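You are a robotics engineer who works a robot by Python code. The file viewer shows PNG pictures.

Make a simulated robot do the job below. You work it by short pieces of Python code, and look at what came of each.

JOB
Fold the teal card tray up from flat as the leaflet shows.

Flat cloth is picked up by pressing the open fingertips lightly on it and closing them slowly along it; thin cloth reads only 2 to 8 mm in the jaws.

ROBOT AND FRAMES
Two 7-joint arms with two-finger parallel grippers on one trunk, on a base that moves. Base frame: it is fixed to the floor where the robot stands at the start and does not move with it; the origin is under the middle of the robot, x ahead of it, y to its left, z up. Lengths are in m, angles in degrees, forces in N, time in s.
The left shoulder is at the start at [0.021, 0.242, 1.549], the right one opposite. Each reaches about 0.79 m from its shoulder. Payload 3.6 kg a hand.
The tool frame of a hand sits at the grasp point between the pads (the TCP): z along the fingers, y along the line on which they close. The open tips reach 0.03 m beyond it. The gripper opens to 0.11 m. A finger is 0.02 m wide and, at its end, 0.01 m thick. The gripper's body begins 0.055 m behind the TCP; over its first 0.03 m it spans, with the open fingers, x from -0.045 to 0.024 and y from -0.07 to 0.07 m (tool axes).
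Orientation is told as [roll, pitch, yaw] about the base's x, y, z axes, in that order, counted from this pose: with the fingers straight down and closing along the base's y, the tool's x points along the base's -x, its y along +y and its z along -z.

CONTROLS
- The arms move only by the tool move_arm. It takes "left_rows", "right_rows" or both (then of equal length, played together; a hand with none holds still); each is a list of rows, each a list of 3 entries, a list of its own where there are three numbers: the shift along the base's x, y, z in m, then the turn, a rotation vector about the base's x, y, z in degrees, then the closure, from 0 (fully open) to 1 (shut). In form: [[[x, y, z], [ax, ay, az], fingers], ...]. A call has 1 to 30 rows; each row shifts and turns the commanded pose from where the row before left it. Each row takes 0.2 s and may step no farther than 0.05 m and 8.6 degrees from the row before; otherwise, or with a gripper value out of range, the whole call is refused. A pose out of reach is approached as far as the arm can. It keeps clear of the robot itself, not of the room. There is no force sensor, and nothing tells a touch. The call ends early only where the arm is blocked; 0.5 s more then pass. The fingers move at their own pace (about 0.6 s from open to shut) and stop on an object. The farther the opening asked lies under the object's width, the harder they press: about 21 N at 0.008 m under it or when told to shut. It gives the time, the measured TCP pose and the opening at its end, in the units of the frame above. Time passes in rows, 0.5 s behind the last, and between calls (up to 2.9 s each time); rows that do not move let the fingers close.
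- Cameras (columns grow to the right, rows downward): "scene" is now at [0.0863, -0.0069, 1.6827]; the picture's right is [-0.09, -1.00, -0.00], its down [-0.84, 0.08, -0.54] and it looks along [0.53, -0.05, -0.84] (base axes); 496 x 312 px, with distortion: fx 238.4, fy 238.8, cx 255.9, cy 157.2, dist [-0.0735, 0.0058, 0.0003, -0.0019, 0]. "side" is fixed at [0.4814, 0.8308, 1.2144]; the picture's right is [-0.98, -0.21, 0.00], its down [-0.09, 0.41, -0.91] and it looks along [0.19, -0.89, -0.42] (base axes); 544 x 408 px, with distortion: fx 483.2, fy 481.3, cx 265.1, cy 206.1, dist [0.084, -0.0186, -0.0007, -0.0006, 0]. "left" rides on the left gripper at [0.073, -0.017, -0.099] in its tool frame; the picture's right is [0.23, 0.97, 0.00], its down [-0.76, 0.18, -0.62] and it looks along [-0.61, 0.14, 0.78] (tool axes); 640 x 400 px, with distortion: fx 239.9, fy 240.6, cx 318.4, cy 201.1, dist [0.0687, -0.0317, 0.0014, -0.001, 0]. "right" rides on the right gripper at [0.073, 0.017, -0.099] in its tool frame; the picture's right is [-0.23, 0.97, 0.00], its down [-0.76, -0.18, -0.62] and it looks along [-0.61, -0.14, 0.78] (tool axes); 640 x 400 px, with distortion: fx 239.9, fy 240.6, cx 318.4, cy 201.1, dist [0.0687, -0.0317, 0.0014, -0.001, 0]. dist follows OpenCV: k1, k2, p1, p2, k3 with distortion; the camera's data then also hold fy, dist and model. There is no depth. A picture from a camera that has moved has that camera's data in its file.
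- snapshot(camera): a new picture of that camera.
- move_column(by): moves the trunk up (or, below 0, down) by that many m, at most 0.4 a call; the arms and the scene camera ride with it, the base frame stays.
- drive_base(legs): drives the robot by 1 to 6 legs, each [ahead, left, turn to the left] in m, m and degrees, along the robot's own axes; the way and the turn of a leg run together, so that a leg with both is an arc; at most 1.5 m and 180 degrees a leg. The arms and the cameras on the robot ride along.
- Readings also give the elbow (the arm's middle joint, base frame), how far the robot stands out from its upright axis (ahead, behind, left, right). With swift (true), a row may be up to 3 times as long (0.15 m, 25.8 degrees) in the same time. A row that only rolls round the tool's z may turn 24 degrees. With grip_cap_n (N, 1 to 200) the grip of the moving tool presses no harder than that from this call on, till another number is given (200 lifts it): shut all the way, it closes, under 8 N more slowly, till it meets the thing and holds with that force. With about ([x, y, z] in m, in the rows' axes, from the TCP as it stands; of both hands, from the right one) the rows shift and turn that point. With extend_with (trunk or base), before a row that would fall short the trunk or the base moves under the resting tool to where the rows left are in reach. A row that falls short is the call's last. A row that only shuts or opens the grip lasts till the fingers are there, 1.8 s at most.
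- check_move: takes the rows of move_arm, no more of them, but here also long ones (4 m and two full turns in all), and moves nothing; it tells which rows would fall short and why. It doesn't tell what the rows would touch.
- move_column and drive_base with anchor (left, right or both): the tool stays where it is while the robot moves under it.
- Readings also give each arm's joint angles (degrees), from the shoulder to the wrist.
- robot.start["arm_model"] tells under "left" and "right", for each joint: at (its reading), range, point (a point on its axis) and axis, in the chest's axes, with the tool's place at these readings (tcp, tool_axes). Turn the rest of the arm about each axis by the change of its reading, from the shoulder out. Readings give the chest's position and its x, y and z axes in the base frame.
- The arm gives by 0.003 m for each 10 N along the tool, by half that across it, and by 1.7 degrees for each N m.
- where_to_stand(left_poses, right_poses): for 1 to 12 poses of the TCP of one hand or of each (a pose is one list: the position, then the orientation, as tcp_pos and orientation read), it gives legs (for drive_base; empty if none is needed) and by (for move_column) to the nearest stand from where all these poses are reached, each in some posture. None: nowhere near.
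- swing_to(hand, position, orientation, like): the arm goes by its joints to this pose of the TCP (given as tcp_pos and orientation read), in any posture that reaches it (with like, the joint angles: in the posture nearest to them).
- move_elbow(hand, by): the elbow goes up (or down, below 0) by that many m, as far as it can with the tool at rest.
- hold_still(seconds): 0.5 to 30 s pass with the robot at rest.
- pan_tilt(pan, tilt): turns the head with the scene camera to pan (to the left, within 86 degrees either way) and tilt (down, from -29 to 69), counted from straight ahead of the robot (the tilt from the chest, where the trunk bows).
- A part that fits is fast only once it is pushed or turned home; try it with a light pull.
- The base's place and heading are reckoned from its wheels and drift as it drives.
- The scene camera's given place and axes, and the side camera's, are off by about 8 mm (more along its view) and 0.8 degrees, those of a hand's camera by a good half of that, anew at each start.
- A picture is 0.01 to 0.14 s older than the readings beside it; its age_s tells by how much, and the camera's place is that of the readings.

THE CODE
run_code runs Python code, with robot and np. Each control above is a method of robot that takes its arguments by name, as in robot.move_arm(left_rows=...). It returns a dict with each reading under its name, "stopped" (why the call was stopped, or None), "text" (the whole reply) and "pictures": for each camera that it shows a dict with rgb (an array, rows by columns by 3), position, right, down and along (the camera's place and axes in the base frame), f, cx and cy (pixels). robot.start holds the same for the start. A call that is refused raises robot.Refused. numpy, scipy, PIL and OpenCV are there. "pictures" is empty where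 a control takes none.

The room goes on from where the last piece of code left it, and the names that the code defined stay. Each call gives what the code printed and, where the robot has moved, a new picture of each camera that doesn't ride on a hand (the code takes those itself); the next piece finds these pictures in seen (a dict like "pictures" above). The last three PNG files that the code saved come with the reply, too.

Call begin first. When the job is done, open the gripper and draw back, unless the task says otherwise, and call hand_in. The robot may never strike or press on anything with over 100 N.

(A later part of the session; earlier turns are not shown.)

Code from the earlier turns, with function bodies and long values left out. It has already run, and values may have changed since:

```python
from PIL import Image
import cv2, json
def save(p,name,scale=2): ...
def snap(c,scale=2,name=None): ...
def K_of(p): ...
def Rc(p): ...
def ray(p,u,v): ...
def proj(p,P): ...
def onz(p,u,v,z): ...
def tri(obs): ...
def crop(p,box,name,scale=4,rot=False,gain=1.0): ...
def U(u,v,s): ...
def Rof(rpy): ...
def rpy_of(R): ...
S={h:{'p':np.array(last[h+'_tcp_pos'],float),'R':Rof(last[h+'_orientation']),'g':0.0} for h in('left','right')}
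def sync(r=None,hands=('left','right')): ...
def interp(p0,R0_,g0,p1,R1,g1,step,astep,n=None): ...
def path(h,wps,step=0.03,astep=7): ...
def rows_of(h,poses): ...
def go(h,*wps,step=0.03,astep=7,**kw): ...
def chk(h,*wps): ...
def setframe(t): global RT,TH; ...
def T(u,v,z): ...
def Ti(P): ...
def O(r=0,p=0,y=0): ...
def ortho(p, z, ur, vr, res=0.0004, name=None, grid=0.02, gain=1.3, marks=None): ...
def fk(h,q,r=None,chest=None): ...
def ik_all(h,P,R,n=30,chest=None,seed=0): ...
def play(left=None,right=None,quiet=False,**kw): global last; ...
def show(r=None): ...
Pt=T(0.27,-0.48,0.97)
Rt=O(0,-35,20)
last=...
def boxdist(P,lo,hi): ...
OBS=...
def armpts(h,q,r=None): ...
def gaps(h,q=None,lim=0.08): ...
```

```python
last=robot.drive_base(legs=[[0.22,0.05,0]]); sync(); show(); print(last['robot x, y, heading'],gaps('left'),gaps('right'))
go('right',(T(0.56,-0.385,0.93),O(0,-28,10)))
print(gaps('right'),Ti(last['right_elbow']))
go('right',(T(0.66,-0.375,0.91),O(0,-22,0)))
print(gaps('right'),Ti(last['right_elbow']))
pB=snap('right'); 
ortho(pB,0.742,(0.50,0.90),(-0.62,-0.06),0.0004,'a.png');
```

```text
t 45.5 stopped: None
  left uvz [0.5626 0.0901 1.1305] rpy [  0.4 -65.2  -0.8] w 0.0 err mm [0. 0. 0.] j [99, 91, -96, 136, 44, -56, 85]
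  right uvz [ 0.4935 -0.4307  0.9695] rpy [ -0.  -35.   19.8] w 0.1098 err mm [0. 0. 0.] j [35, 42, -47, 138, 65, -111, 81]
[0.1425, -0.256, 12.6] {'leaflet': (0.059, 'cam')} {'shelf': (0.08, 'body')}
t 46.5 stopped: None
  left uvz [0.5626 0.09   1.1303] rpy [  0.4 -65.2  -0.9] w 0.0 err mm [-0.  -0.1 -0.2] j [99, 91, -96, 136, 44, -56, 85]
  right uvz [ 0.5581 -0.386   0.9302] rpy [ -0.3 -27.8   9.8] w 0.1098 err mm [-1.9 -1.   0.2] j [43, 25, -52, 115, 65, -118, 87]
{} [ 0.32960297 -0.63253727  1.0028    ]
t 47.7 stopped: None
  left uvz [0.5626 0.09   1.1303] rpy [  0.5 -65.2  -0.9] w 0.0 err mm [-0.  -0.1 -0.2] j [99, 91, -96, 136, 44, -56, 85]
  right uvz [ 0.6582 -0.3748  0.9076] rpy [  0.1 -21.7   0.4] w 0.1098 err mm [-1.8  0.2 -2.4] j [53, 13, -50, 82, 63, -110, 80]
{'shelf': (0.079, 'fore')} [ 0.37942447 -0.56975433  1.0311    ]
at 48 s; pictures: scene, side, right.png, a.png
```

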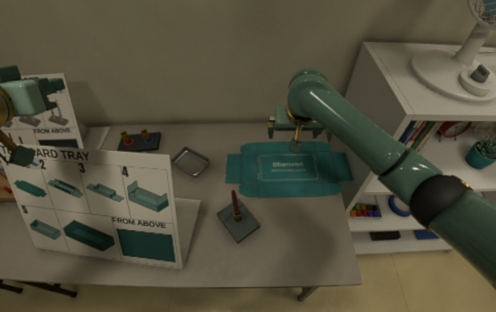

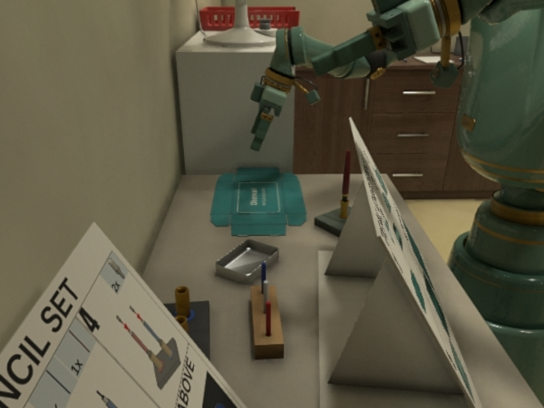

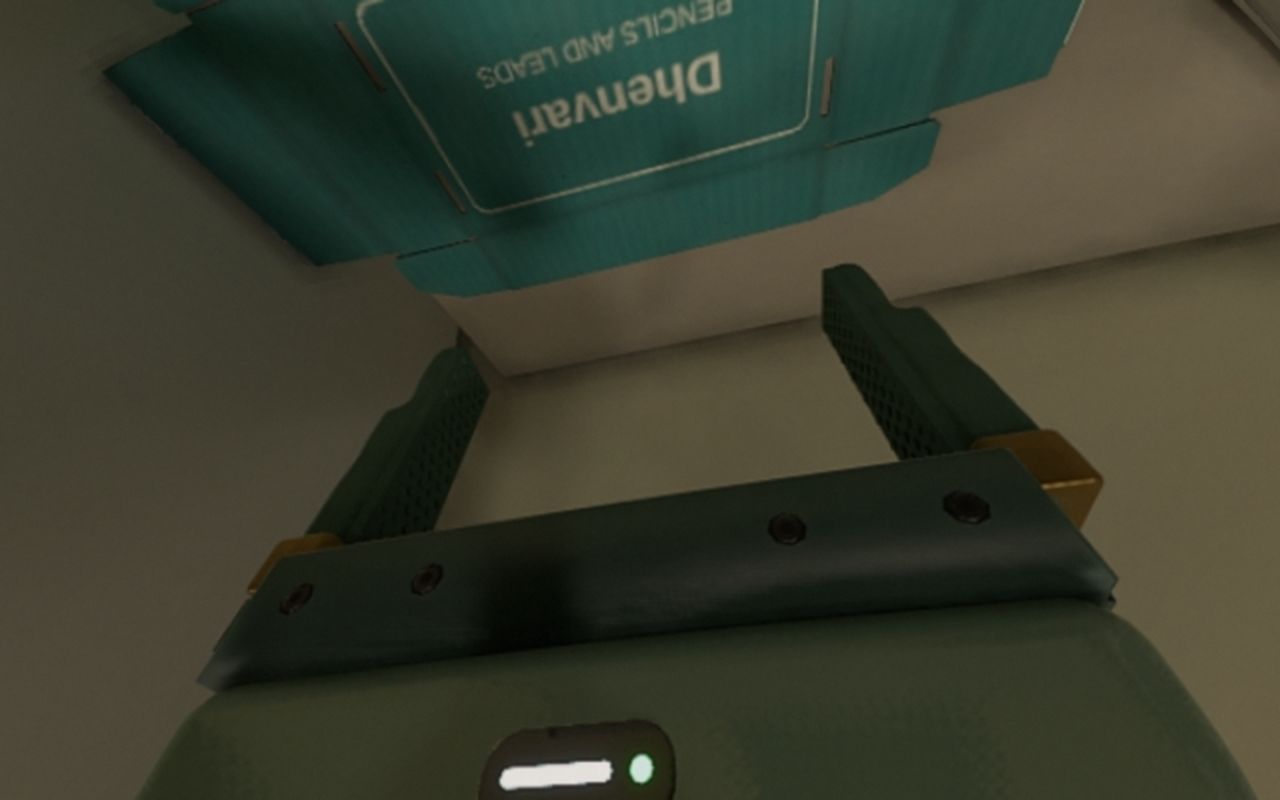

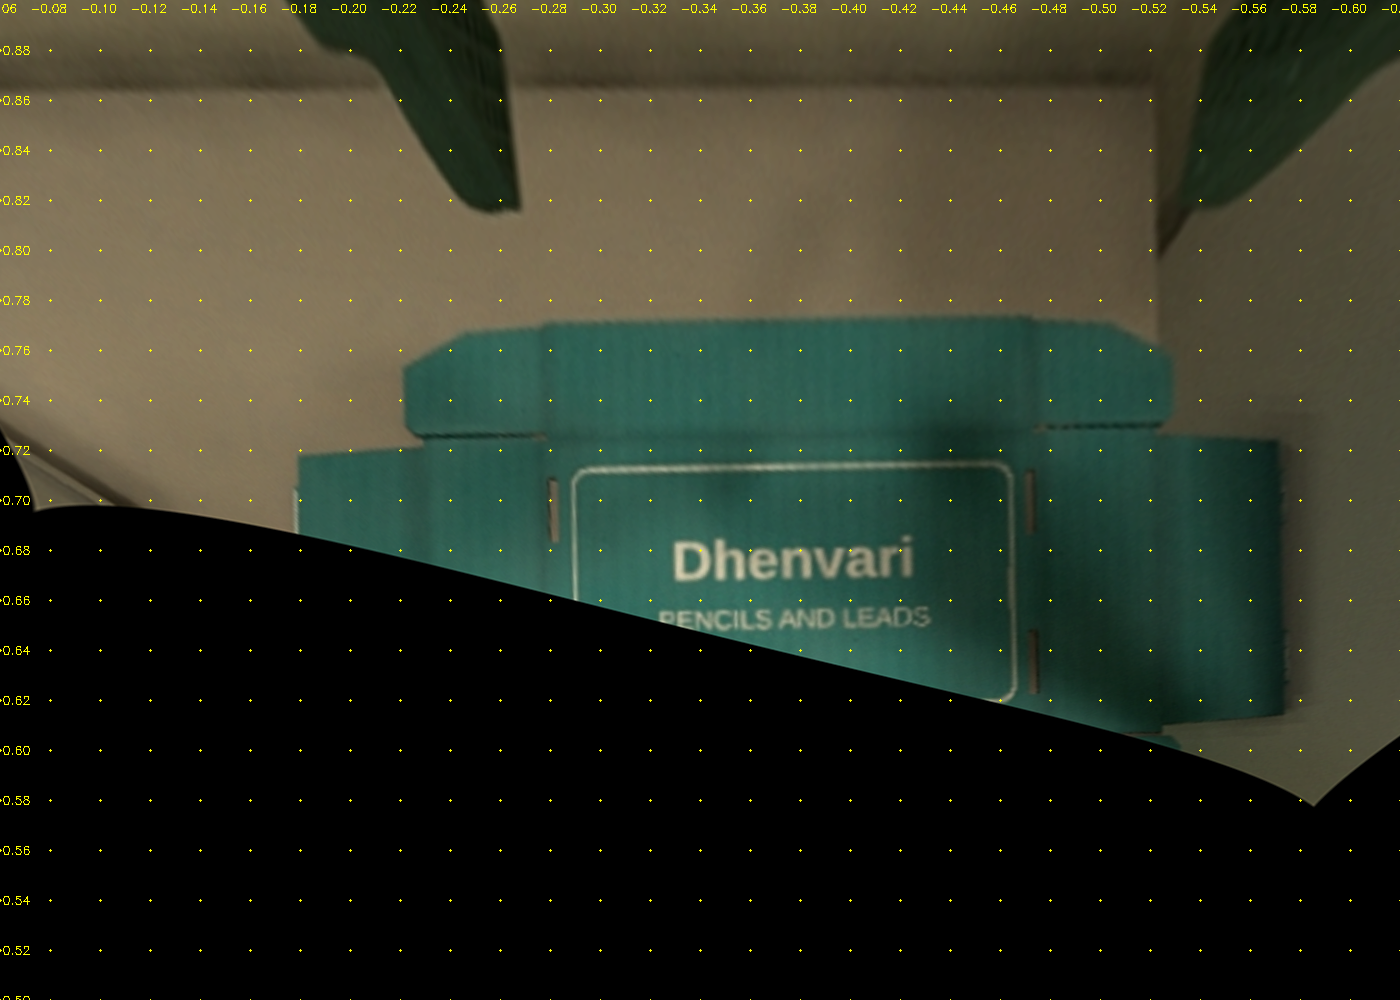

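```python
go('right',(T(0.56,-0.34,0.97),O(0,0,0)))
pC=snap('right'); 
ortho(pC,0.742,(0.30,0.90),(-0.66,-0.02),0.0005,'a.png');
print(gaps('right'))
```

```text
t 49.1 stopped: None
  left uvz [0.5625 0.0901 1.1301] rpy [  0.4 -65.2  -0.8] w 0.0 err mm [-0.1  0.  -0.4] j [99, 91, -96, 136, 44, -56, 85]
  right uvz [ 0.5592 -0.34    0.9687] rpy [ 0.  -0.2  0.4] w 0.1098 err mm [-0.8  0.  -1.3] j [66, 15, -61, 92, 113, -139, 117]
{'fan': (0.076, 'fore')}
at 49 s; pictures: scene, side, right.png, a.png
```

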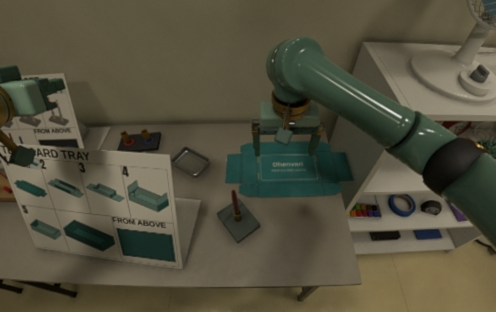

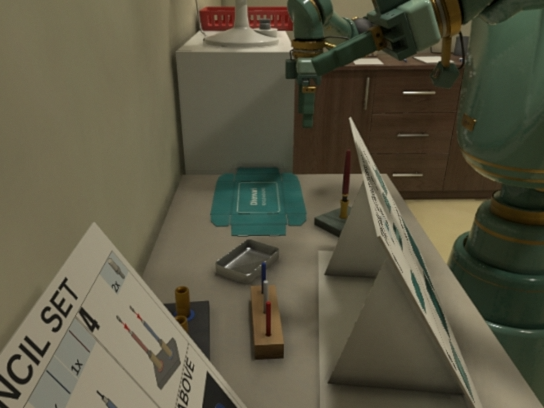

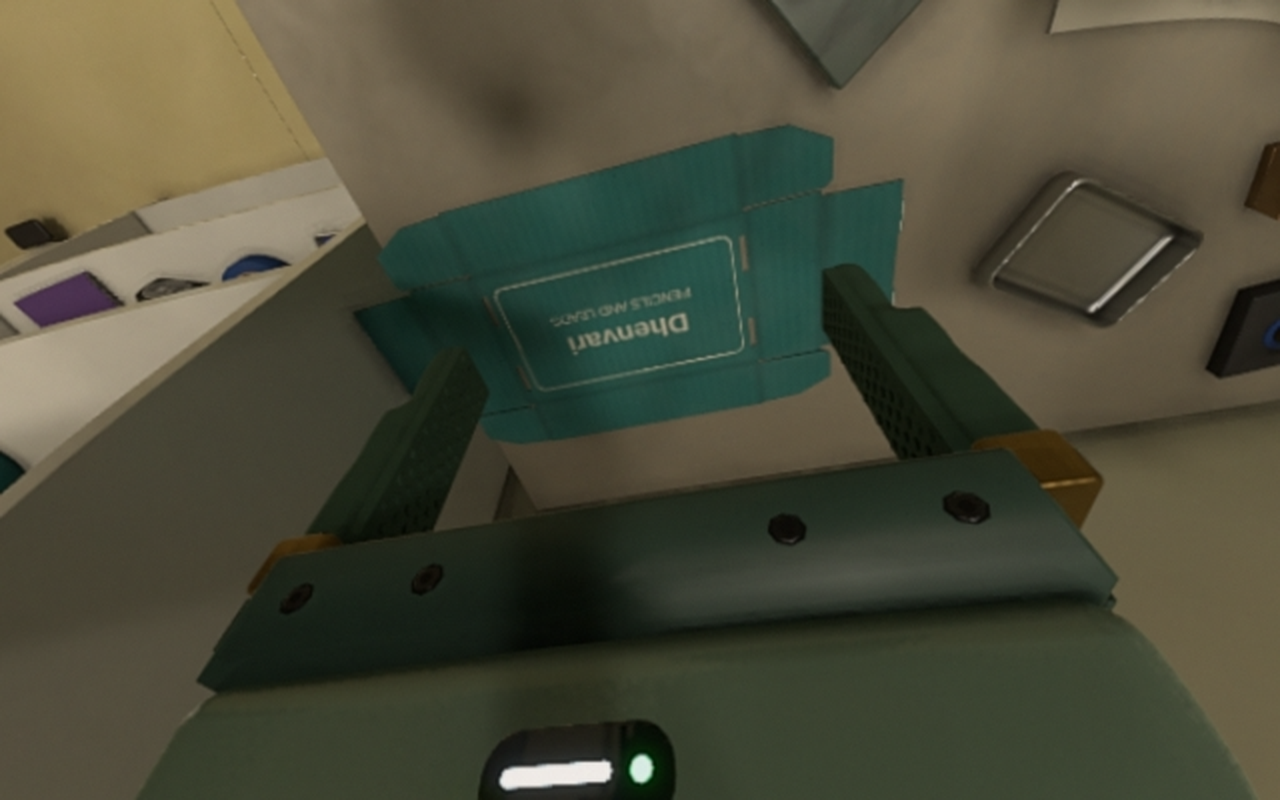

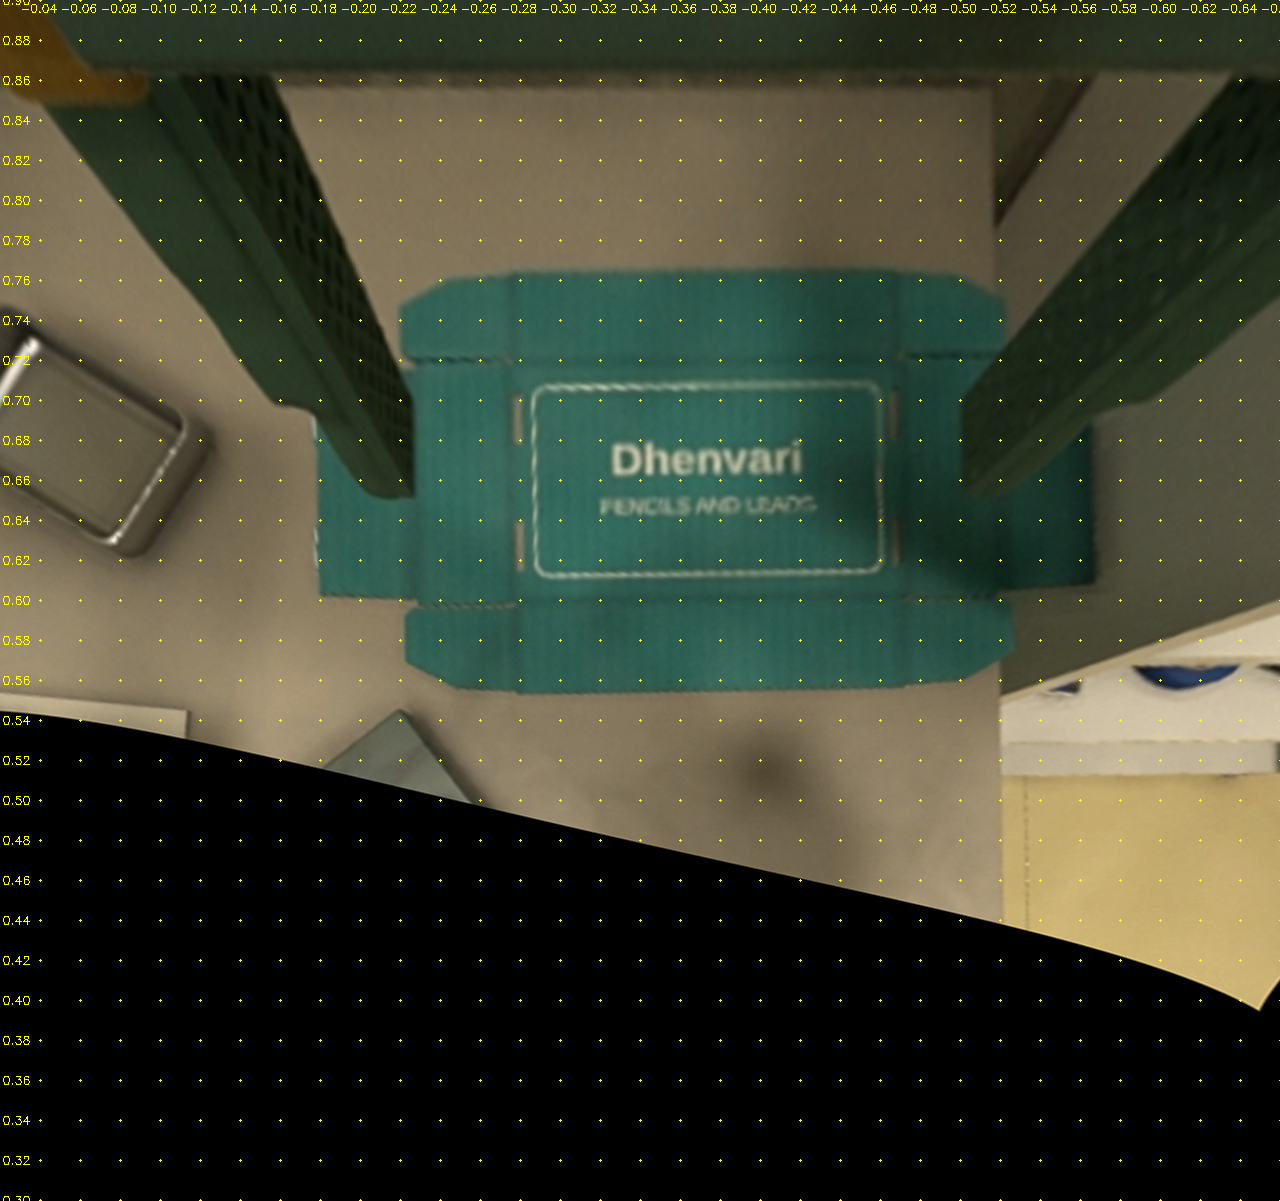

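```python
q1=[(0.0,0.106),(0.098,0.106),(0.125,0.103),(0.153,0.088),(0.153,0.062),(0.15,0.059),(0.197,0.056),(0.197,0)]
OUT=np.array(q1+[(a,-b) for a,b in q1[::-1]]+[(-a,-b) for a,b in q1]+[(-a,b) for a,b in q1[::-1]])
def dens(P,n=10): 
    P=np.array(P);Q=np.roll(P,-1,0);return np.concatenate([P+(Q-P)*t for t in np.linspace(0,1,n,endpoint=False)])
def blank_uv(c,th,P=OUT):
    # th = direction of the long axis (a) from +u, degrees
    t=np.radians(th);return np.array(c)+np.array(P)@np.array([[np.cos(t),np.sin(t)],[-np.sin(t),np.cos(t)]])
O2={'pen':dens([(0.542,-0.22),(0.475,-0.283),(0.415,-0.22),(0.475,-0.16)],20),'tin':dens([(0.675,-0.123),(0.618,-0.085),(0.68,0.0),(0.74,-0.03)],20),
    'shelf':dens([(0.566,-0.576),(0.88,-0.576),(0.88,-0.8),(0.566,-0.8)],60),'wall':dens([(0.868,-0.6),(0.868,0.1)],140)}
def clear2(c,th):
    B=dens(blank_uv(c,th));return {k:round(float(np.linalg.norm(B[:,None]-v[None],axis=2).min()),3) for k,v in O2.items()}
W=[((0.662,-0.375),90.7),((0.662,-0.348),90.7),((0.662,-0.348),60),((0.65,-0.355),45),((0.63,-0.375),25),((0.60,-0.41),0),((0.50,-0.425),0),((0.40,-0.44),0)]
for (c0,t0),(c1,t1) in zip(W,W[1:]):
    for s in(0.33,0.67,1): 
        c=np.array(c0)*(1-s)+np.array(c1)*s;t=t0*(1-s)+t1*s;print(c.round(3),round(t),clear2(c,t))
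def tcp_from_tip(tip,R): return np.array(tip)-0.03*R[:,2]
def dragpose(c,th,z,yaw0,th0,pitch):
    R=O(0,pitch,yaw0+th-th0);return (tcp_from_tip(T(c[0],c[1],z),R),R)
wp=[dragpose(c,t,0.76,55,90.7,-20) for c,t in W]
chk('right',*wp)
```

```text
[ 0.662 -0.366] 91 {'pen': 0.024, 'tin': 0.046, 'shelf': 0.012, 'wall': 0.099}
[ 0.662 -0.357] 91 {'pen': 0.02, 'tin': 0.037, 'shelf': 0.021, 'wall': 0.099}
[ 0.662 -0.348] 91 {'pen': 0.016, 'tin': 0.028, 'shelf': 0.03, 'wall': 0.099}
[ 0.662 -0.348] 81 {'pen': 0.034, 'tin': 0.027, 'shelf': 0.025, 'wall': 0.084}
[ 0.662 -0.348] 70 {'pen': 0.05, 'tin': 0.021, 'shelf': 0.024, 'wall': 0.067}
[ 0.662 -0.348] 60 {'pen': 0.062, 'tin': 0.045, 'shelf': 0.029, 'wall': 0.053}
[ 0.658 -0.35 ] 55 {'pen': 0.064, 'tin': 0.052, 'shelf': 0.032, 'wall': 0.05}
[ 0.654 -0.353] 50 {'pen': 0.065, 'tin': 0.057, 'shelf': 0.036, 'wall': 0.044}
[ 0.65  -0.355] 45 {'pen': 0.066, 'tin': 0.065, 'shelf': 0.045, 'wall': 0.039}
[ 0.643 -0.362] 38 {'pen': 0.06, 'tin': 0.079, 'shelf': 0.05, 'wall': 0.035}
[ 0.637 -0.368] 32 {'pen': 0.052, 'tin': 0.093, 'shelf': 0.053, 'wall': 0.034}
[ 0.63  -0.375] 25 {'pen': 0.043, 'tin': 0.109, 'shelf': 0.055, 'wall': 0.036}
[ 0.62  -0.387] 17 {'pen': 0.036, 'tin': 0.133, 'shelf': 0.06, 'wall': 0.043}
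[ 0.61  -0.398] 8 {'pen': 0.03, 'tin': 0.157, 'shelf': 0.063, 'wall': 0.055}
[ 0.6  -0.41] 0 {'pen': 0.024, 'tin': 0.181, 'shelf': 0.06, 'wall': 0.071}
[ 0.567 -0.415] 0 {'pen': 0.026, 'tin': 0.186, 'shelf': 0.055, 'wall': 0.104}
[ 0.533 -0.42 ] 0 {'pen': 0.031, 'tin': 0.195, 'shelf': 0.05, 'wall': 0.138}
[ 0.5   -0.425] 0 {'pen': 0.036, 'tin': 0.205, 'shelf': 0.045, 'wall': 0.171}
[ 0.467 -0.43 ] 0 {'pen': 0.041, 'tin': 0.22, 'shelf': 0.04, 'wall': 0.204}
[ 0.433 -0.435] 0 {'pen': 0.046, 'tin': 0.24, 'shelf': 0.039, 'wall': 0.238}
[ 0.4  -0.44] 0 {'pen': 0.051, 'tin': 0.259, 'shelf': 0.048, 'wall': 0.271}
every row is in reach
at 49 s; pictures: scene, side
```

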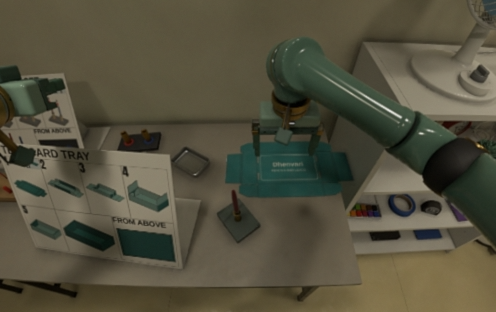

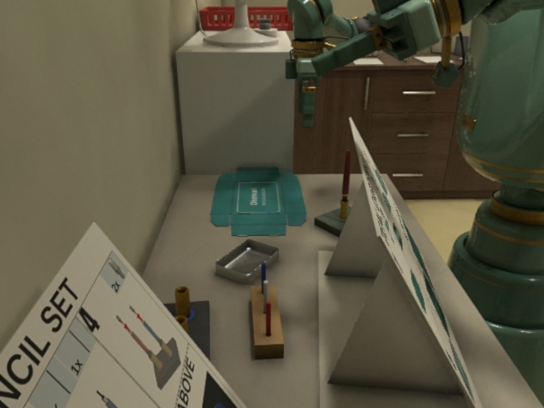

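```python
def tipz(h): return np.array(last[h+'_tcp_pos'])[2]+0.03*Rof(last[h+'_orientation'])[2,2]
p,R=dragpose(W[0][0],W[0][1],0.80,55,90.7,-20)
go('right',(p+[0,0,0.04],R,0.18),(p,R,0.18)); print(gaps('right'))
pD=snap('right')
for z in [0.765,0.756,0.753,0.750,0.748,0.746,0.744,0.742]:
    p,R=dragpose(W[0][0],W[0][1],z,55,90.7,-20)
    go('right',(p,R),quiet=True)
    e=tipz('right')-z
    print(z,round(tipz('right'),4),round(e*1000,1),rpy_of(RT.T@Rof(last['right_orientation'])).round(1))
    if e>0.0022: break
pE=snap('right'); print(gaps('right'))
```

```text
t 51.8 stopped: None
  left uvz [0.5624 0.0901 1.1304] rpy [  0.4 -65.2  -0.8] w 0.0 err mm [-0.2 -0.1 -0.1] j [99, 91, -96, 136, 44, -56, 85]
  right uvz [ 0.6537 -0.3844  0.8275] rpy [  0.  -20.2  55.1] w 0.0901 err mm [-2.4 -1.  -0.7] j [48, 13, -43, 68, 70, -90, 2]
{'shelf': (0.047, 'fore'), 'fan': (0.068, 'fore')}
0.765 0.766 1.0 [  0.  -20.2  55.1]
0.756 0.7541 -1.9 [  0.  -20.2  55.1]
0.753 0.7534 0.4 [  0.  -20.2  55.1]
0.75 0.7497 -0.3 [  0.  -20.2  55.1]
0.748 0.748 0.0 [  0.  -20.2  55.1]
0.746 0.7453 -0.7 [  0.  -20.2  55.1]
0.744 0.7454 1.4 [ -0.1 -20.3  55.1]
0.742 0.7453 3.3 [ -0.1 -20.3  55.1]
{'shelf': (0.054, 'fore'), 'table': (0.066, 'body')}
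at 57 s; pictures: scene, side, right.png
```

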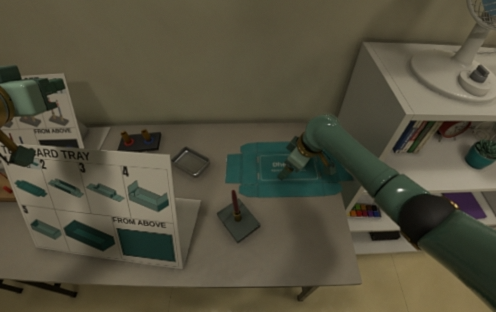

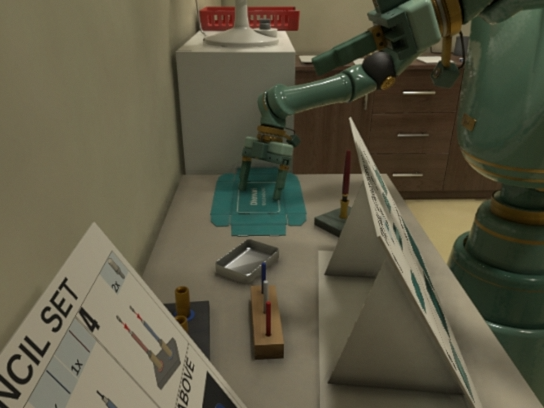

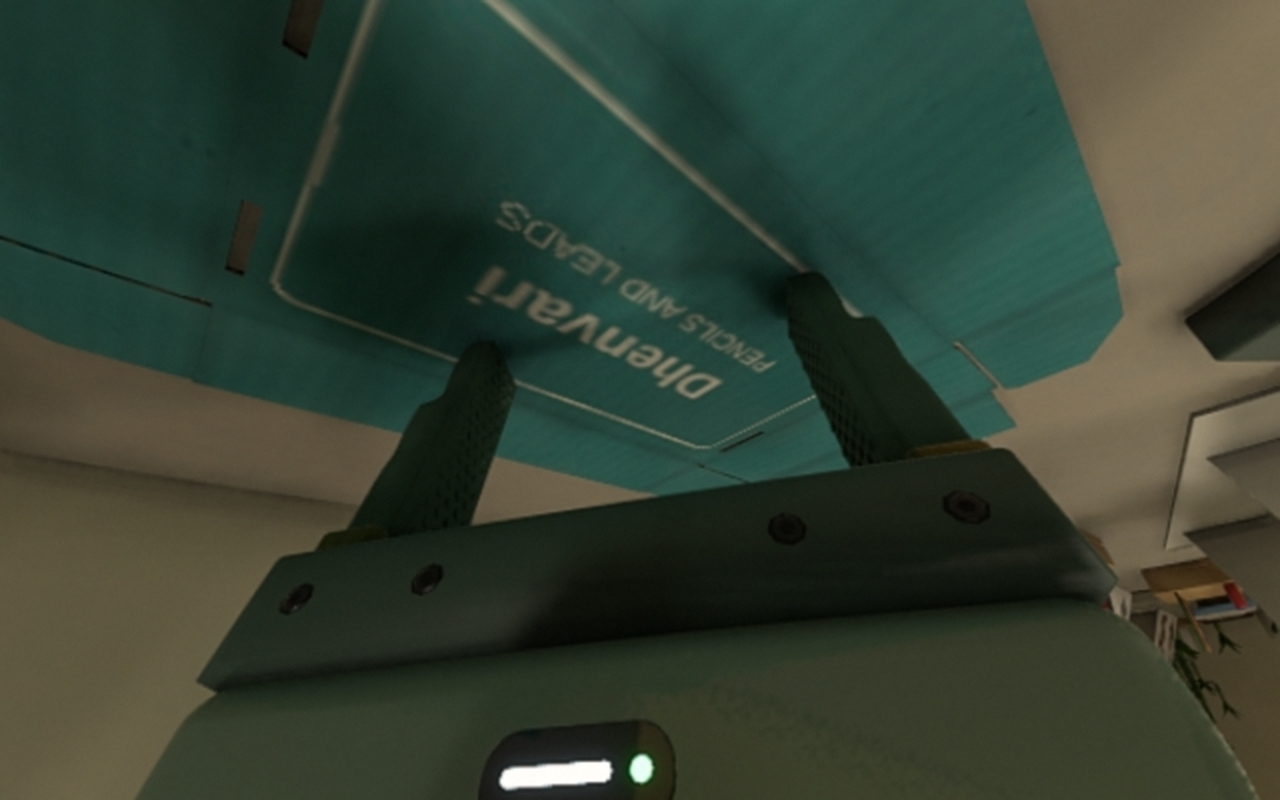

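```python
wp=[dragpose(c,t,0.7425,55,90.7,-20) for c,t in W]
go('right',*wp[1:4],step=0.008,astep=4); print(tipz('right'),gaps('right'))
pE=snap('right')
```

```text
t 60.4 stopped: None
  left uvz [0.5605 0.0916 1.1314] rpy [  0.4 -65.3  -0.8] w 0.0 err mm [-2.1  1.5  0.9] j [99, 91, -96, 136, 44, -56, 85]
  right uvz [ 0.6395 -0.3574  0.7741] rpy [ -0.  -20.5   9.6] w 0.0899 err mm [-0.4 -0.8  3.4] j [39, 4, -41, 66, 39, -85, 51]
0.7459998343225481 {'penbase': (0.078, 'body'), 'table': (0.066, 'body')}
at 60 s; pictures: scene, side, right.png
```

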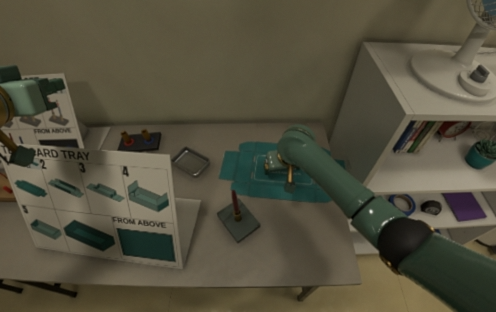

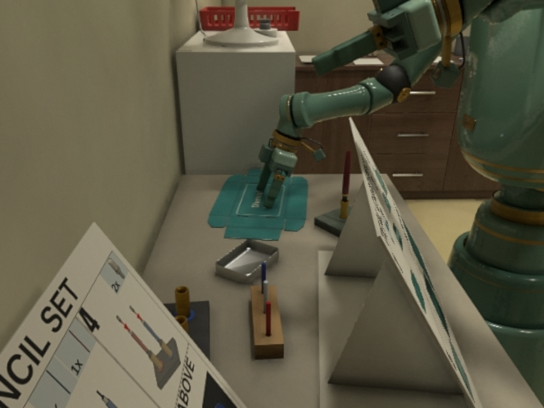

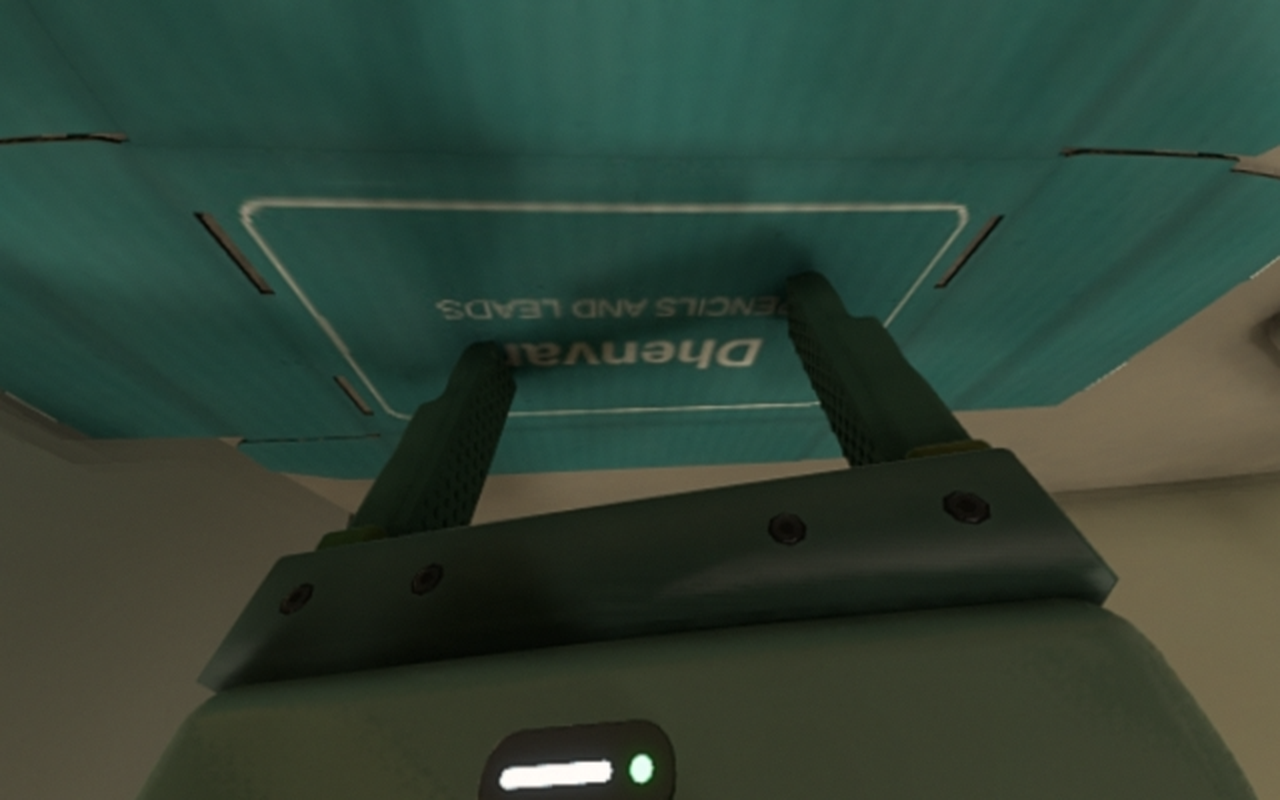

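```python
def tips(h,r=None):
    r=r or last;R=Rof(r[h+'_orientation']);P=np.array(r[h+'_tcp_pos']);w=r[h+'_grip_width']
    return [Ti(P+R@np.array([0,s*(w/2+0.005),0.03])) for s in(1,-1)]
print(np.round(tips('right'),4))
ortho(pE,0.742,(0.53,0.80),(-0.58,-0.14),0.0004,'a.png');
ortho(pD,0.742,(0.53,0.80),(-0.58,-0.14),0.0004,'b.png');
```

```text
[[ 0.6415 -0.3064  0.746 ]
 [ 0.6582 -0.4049  0.746 ]]
at 60 s; pictures: a.png, b.png
```

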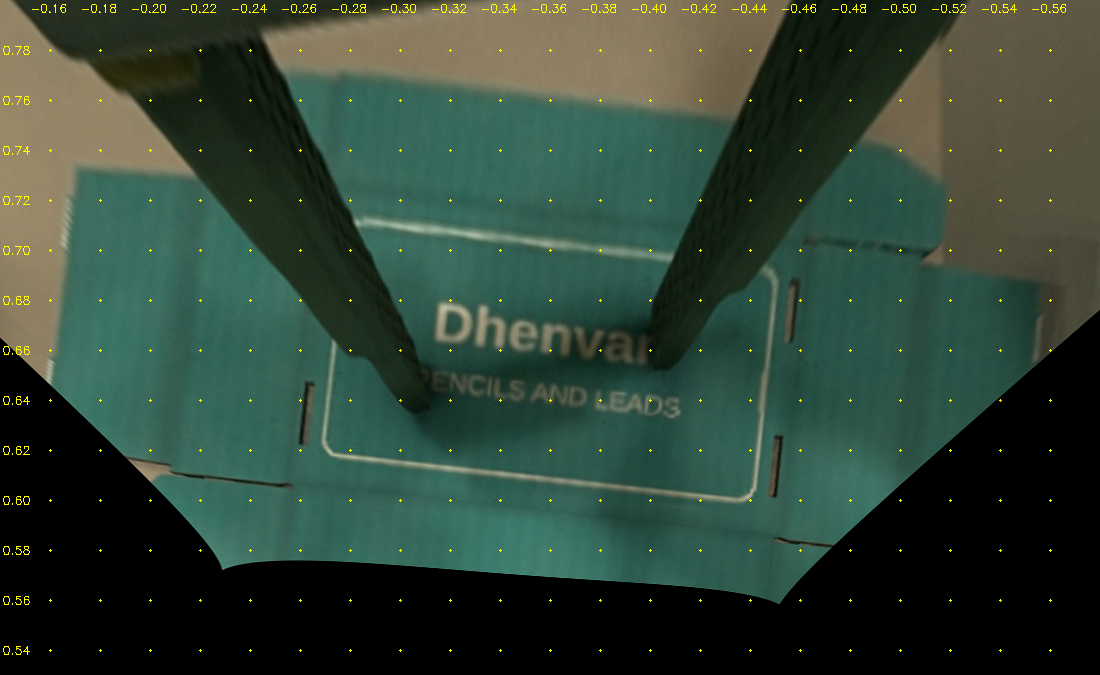

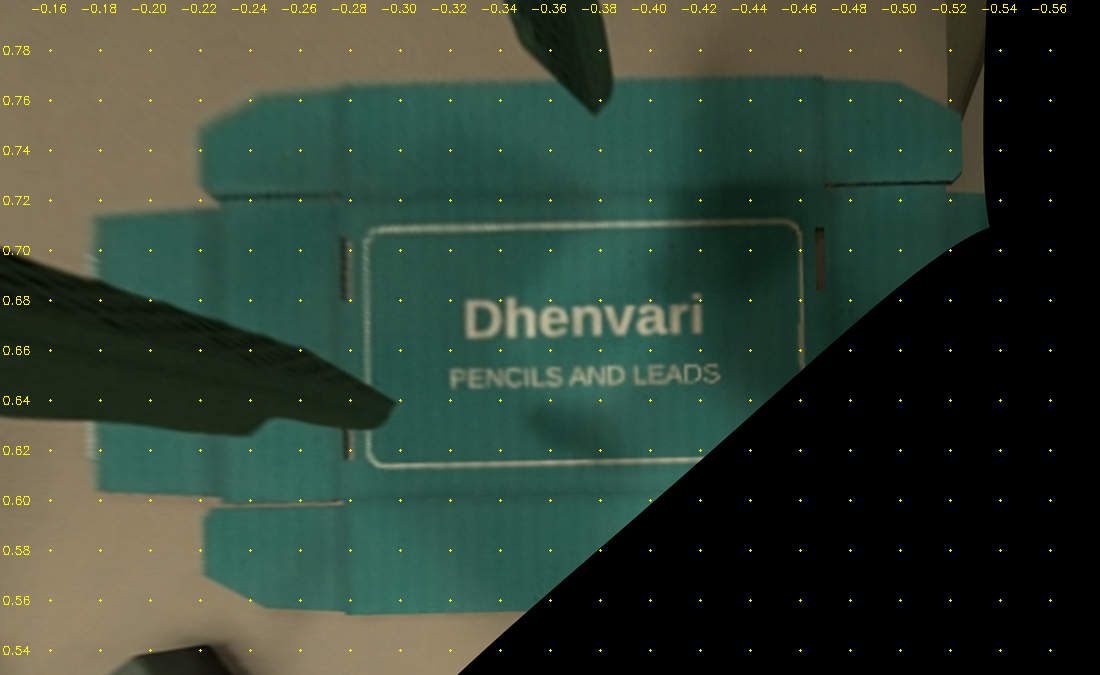

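```python
go('right',(S['right']['p']+[0,0,0.05],None,0.08))
go('left',(T(0.60,0.09,1.17),O(0,-65,0)))
last=robot.move_column(by=-0.06,anchor='both'); sync(); show(); print(last['chest position'],gaps('left'),gaps('right'))
def endpose(c,th,z,a=0.085,pitch=-30,dy=0):
    R=O(0,pitch,th+dy);q=blank_uv(c,th,[(a,0)])[0];return (tcp_from_tip(T(q[0],q[1],z),R),R)
W=[((0.656,-0.360),83.7),((0.660,-0.350),70),((0.658,-0.349),60),((0.65,-0.355),45),((0.63,-0.375),25),((0.60,-0.41),0),((0.50,-0.425),0),((0.40,-0.44),0)]
chk('right',*[endpose(c,t,0.75) for c,t in W])
```

```text
t 61.3 stopped: None
  left uvz [0.5621 0.0906 1.1299] rpy [  0.4 -65.2  -0.8] w 0.0 err mm [-0.5  0.5 -0.6] j [99, 91, -96, 136, 44, -56, 85]
  right uvz [ 0.6391 -0.3587  0.8185] rpy [  0.1 -20.    9.1] w 0.1011 err mm [-0.8 -2.  -2.2] j [39, 4, -37, 75, 43, -98, 56]
t 62.2 stopped: None
  left uvz [0.6018 0.0903 1.1691] rpy [  0.3 -65.1  -0.2] w 0.0 err mm [ 1.8  0.3 -0.9] j [102, 85, -91, 129, 55, -60, 79]
  right uvz [ 0.6385 -0.3586  0.8199] rpy [  0.1 -20.    9.1] w 0.1011 err mm [-1.4 -2.  -0.8] j [40, 4, -37, 75, 43, -98, 56]
t 63.8 stopped: None
  left uvz [0.5992 0.0907 1.1697] rpy [  0.6 -65.3  -0.2] w 0.0 err mm [0. 0. 0.] j [112, 86, -86, 130, 71, -68, 74]
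  right uvz [ 0.6408 -0.3582  0.8211] rpy [  0.2 -20.1   9.2] w 0.1011 err mm [0. 0. 0.] j [41, 3, -33, 88, 50, -116, 64]
[0.1989, -0.2424, 1.1695] {} {}
every row is in reach
at 64 s; pictures: scene, side
```

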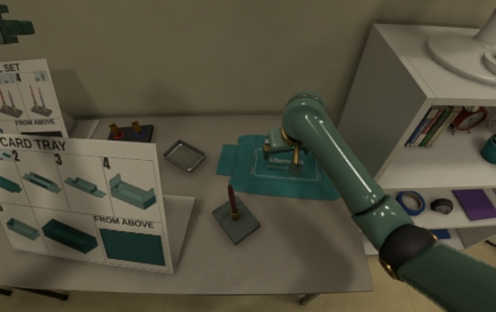

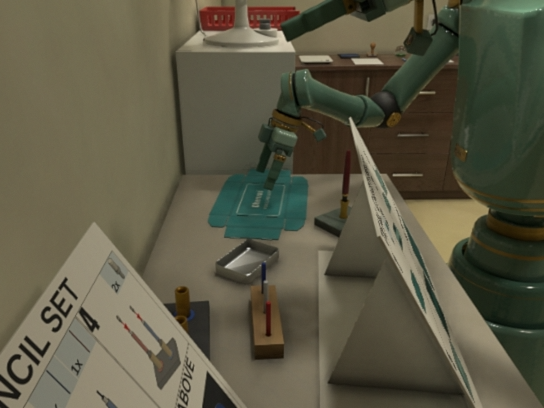

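```python
def touch(h,posef,z0,z1,thr=0.0025,dz=0.002):
    z=z0
    while z>z1:
        p,R=posef(z);go(h,(p,R),quiet=True)
        e=tipz(h)-z;print('  cmd %.4f meas %.4f'%(z,tipz(h)))
        if e>thr: return z,tipz(h)
        z-=dz
    return z,None
p,R=endpose(*W[0],0.79);go('right',(p,R,0.07)); print(gaps('right'))
p,R=endpose(*W[0],0.755);go('right',(p,R),quiet=True)
zc,zm=touch('right',lambda z:endpose(*W[0],z),0.749,0.738)
go('right',*[endpose(c,t,zc) for c,t in W[1:3]],step=0.008,astep=3); print(tipz('right'),gaps('right'))
pE=snap('right');ortho(pE,0.742,(0.50,0.86),(-0.58,-0.10),0.0005,'a.png');print(np.round(tips('right'),4))
```

```text
t 66.4 stopped: None
  left uvz [0.5991 0.09   1.1694] rpy [  0.5 -65.3  -0.2] w 0.0 err mm [-0.1 -0.7 -0.3] j [112, 86, -86, 130, 71, -68, 74]
  right uvz [ 0.6627 -0.2881  0.8151] rpy [ -0.  -30.3  84.1] w 0.102 err mm [-1.   2.3 -0.9] j [54, 3, -38, 62, 81, -96, -24]
{'shelf': (0.078, 'fore')}
  cmd 0.7490 meas 0.7474
  cmd 0.7470 meas 0.7472
  cmd 0.7450 meas 0.7470
  cmd 0.7430 meas 0.7467
t 71.1 stopped: None
  left uvz [0.5997 0.0897 1.1693] rpy [  0.5 -65.3  -0.2] w 0.0 err mm [ 0.5 -1.  -0.4] j [112, 86, -86, 130, 71, -68, 74]
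  right uvz [ 0.6906 -0.2854  0.7719] rpy [ -0.1 -30.4  60.8] w 0.1019 err mm [-2.4  3.   2.9] j [52, 0, -38, 56, 63, -78, -12]
0.7460246293342756 {'table': (0.05, 'cam')}
[[ 0.6492 -0.2448  0.7459]
 [ 0.7468 -0.2995  0.7461]]
at 71 s; pictures: scene, side, right.png, a.png
```

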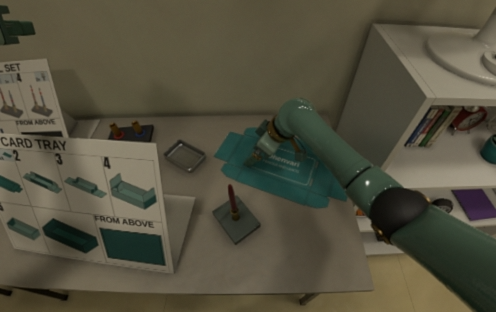

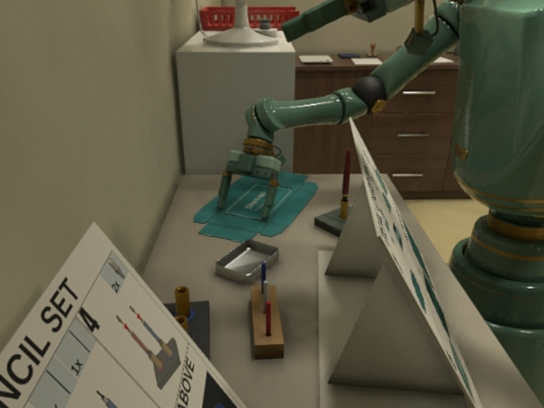

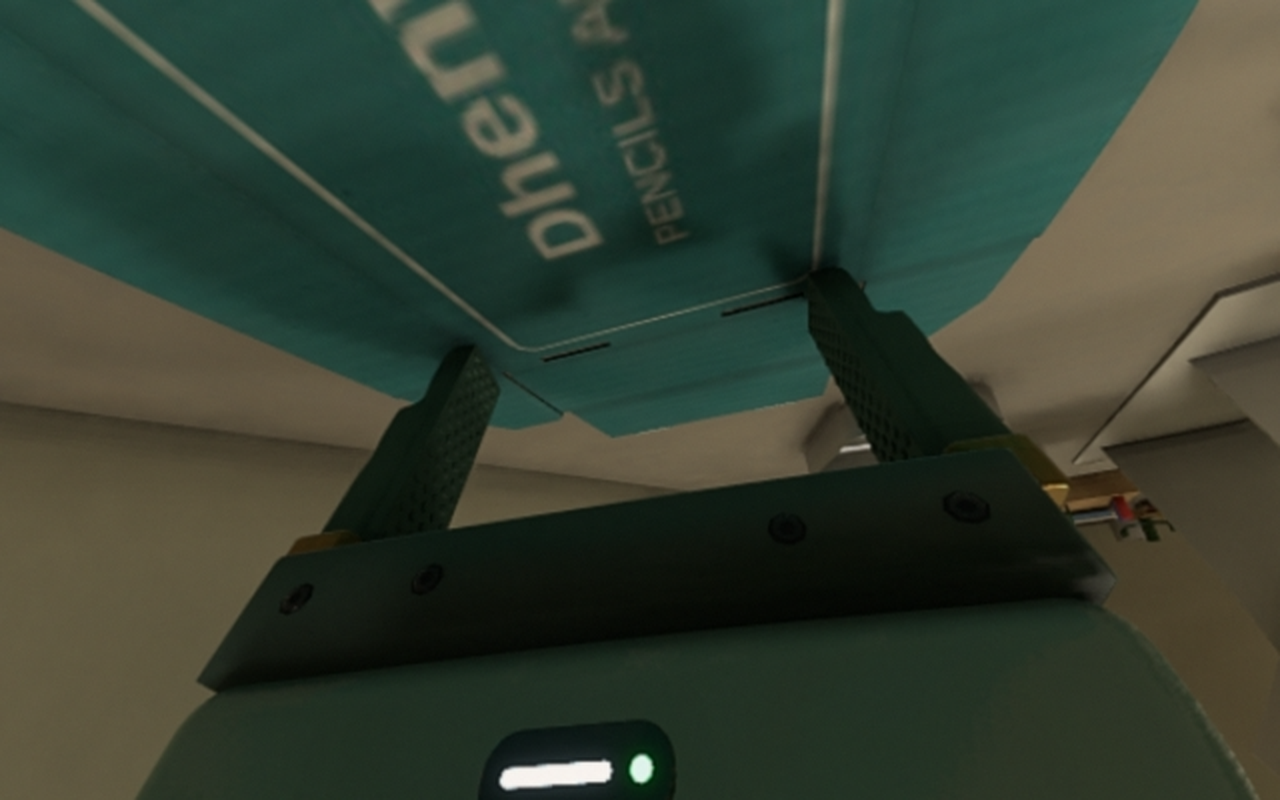

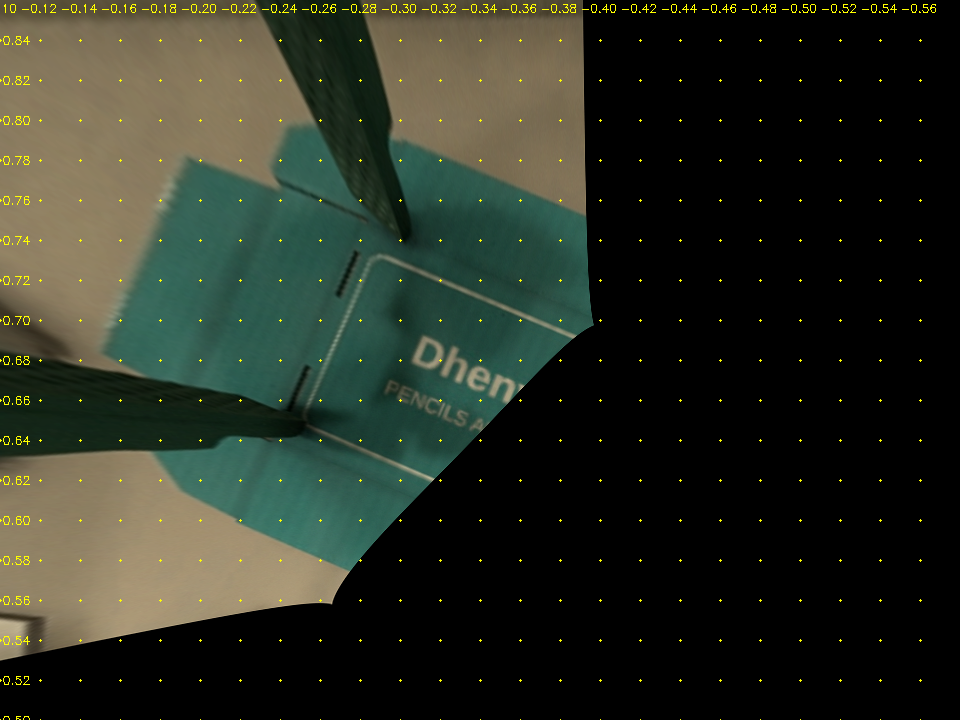

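```python
from scipy.optimize import minimize
from scipy.ndimage import gaussian_filter, map_coordinates
def projf(p,P):
    Q=(P-np.array(p['position']))@Rc(p).T
    x=Q[:,0]/Q[:,2];y=Q[:,1]/Q[:,2];k1,k2,p1,p2,k3=p['dist'];r2=x*x+y*y
    rad=1+k1*r2+k2*r2**2+k3*r2**3
    mx=p['f']*(x*rad+2*p1*x*y+p2*(r2+2*x*x))+p['cx'];my=p.get('fy',p['f'])*(y*rad+p1*(r2+2*y*y)+2*p2*x*y)+p['cy']
    ok=(Q[:,2]>0)&(r2<2.8)&(mx>1)&(my>1)&(mx<p['rgb'].shape[1]-2)&(my<p['rgb'].shape[0]-2)
    return mx,my,ok
ZT=0.7415
def white(p):
    im=p['rgb'].astype(float);r=im[...,0];g=im[...,1]
    bg=cv2.medianBlur(p['rgb'][...,0].copy(),15).astype(float);gg=cv2.medianBlur(p['rgb'][...,1].copy(),15).astype(float)
    w=np.clip((r-bg)/(gg+5),0,1.0);w[bg/(gg+1)>0.62]=0
    return w
RES=0.0008
AA,BB=np.meshgrid(np.arange(-0.0912,0.0913,RES),np.arange(-0.056,0.0561,RES))
def blank3(x,ab,z=None):
    uv=blank_uv(x[:2],x[2],ab);return np.c_[uv,np.full(len(uv),ZT if z is None else z)]@RT.T
def samp(p,w,x,z=None):
    mx,my,ok=projf(p,blank3(x,np.c_[AA.ravel(),BB.ravel()],z))
    return (map_coordinates(w,[my,mx],order=1)*ok).reshape(AA.shape),ok.reshape(AA.shape)
TPL=samp(pC,white(pC),[0.6603,-0.374,90.8])[0]
def fitblank(p,x0,z=None,sigs=(6,2.5,1)):
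    w=white(p);x=np.array(x0,float);sc=np.array([0.003,0.003,2.0])
    for sg in sigs:
        Tg=gaussian_filter(TPL,sg)
        def f(d):
            s,ok=samp(p,w,x+d*sc,z);s=gaussian_filter(s,sg);a=s[ok]-s[ok].mean();b=Tg[ok]-Tg[ok].mean()
            return -(a@b)/(np.linalg.norm(a)*np.linalg.norm(b)+1e-9)
        r=minimize(f,np.zeros(3),method='Nelder-Mead',options=dict(initial_simplex=np.r_[np.zeros((1,3)),np.eye(3)*sg/4],xatol=0.02,fatol=1e-4,maxfev=150));x=x+r.x*sc
    return x,-r.fun
Image.fromarray((np.clip(TPL*1.5,0,1)*255).astype(np.uint8)).resize((916,564)).save('b.png')
for p,x0 in((pB,(0.666,-0.378,90.8)),(pD,(0.662,-0.374,90.8)),(pE,(0.66,-0.35,66))): print(fitblank(p,x0))
go('right',*[endpose(c,t-5,zc) for c,t in W[3:5]],step=0.008,astep=3); print(tipz('right'),gaps('right'))
pE=snap('right');x,s=fitblank(pE,(0.63,-0.378,28));print(x,s,clear2(x[:2],x[2]))
```

```text
(array([ 0.66634539, -0.37813458, 91.07769075]), np.float64(0.6611693641515147))
(array([ 0.6627508 , -0.37337288, 91.37665651]), np.float64(0.7004895578810679))
(array([ 0.65733318, -0.34731546, 66.82561507]), np.float64(0.6438209589634739))
t 74.3 stopped: None
  left uvz [0.5995 0.09   1.1694] rpy [  0.5 -65.3  -0.2] w 0.0 err mm [ 0.3 -0.7 -0.3] j [112, 86, -86, 130, 71, -68, 74]
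  right uvz [ 0.6943 -0.3482  0.7726] rpy [  0.  -30.6  20.6] w 0.1022 err mm [-1.4  2.9  3.6] j [43, 3, -34, 72, 38, -81, 35]
0.7467777391898817 {'table': (0.049, 'cam')}
[ 0.61246235 -0.40485597 42.03612432] 0.5324923024400021 {'pen': 0.077, 'tin': 0.114, 'shelf': 0.005, 'wall': 0.072}
at 74 s; pictures: scene, side, b.png, right.png
```

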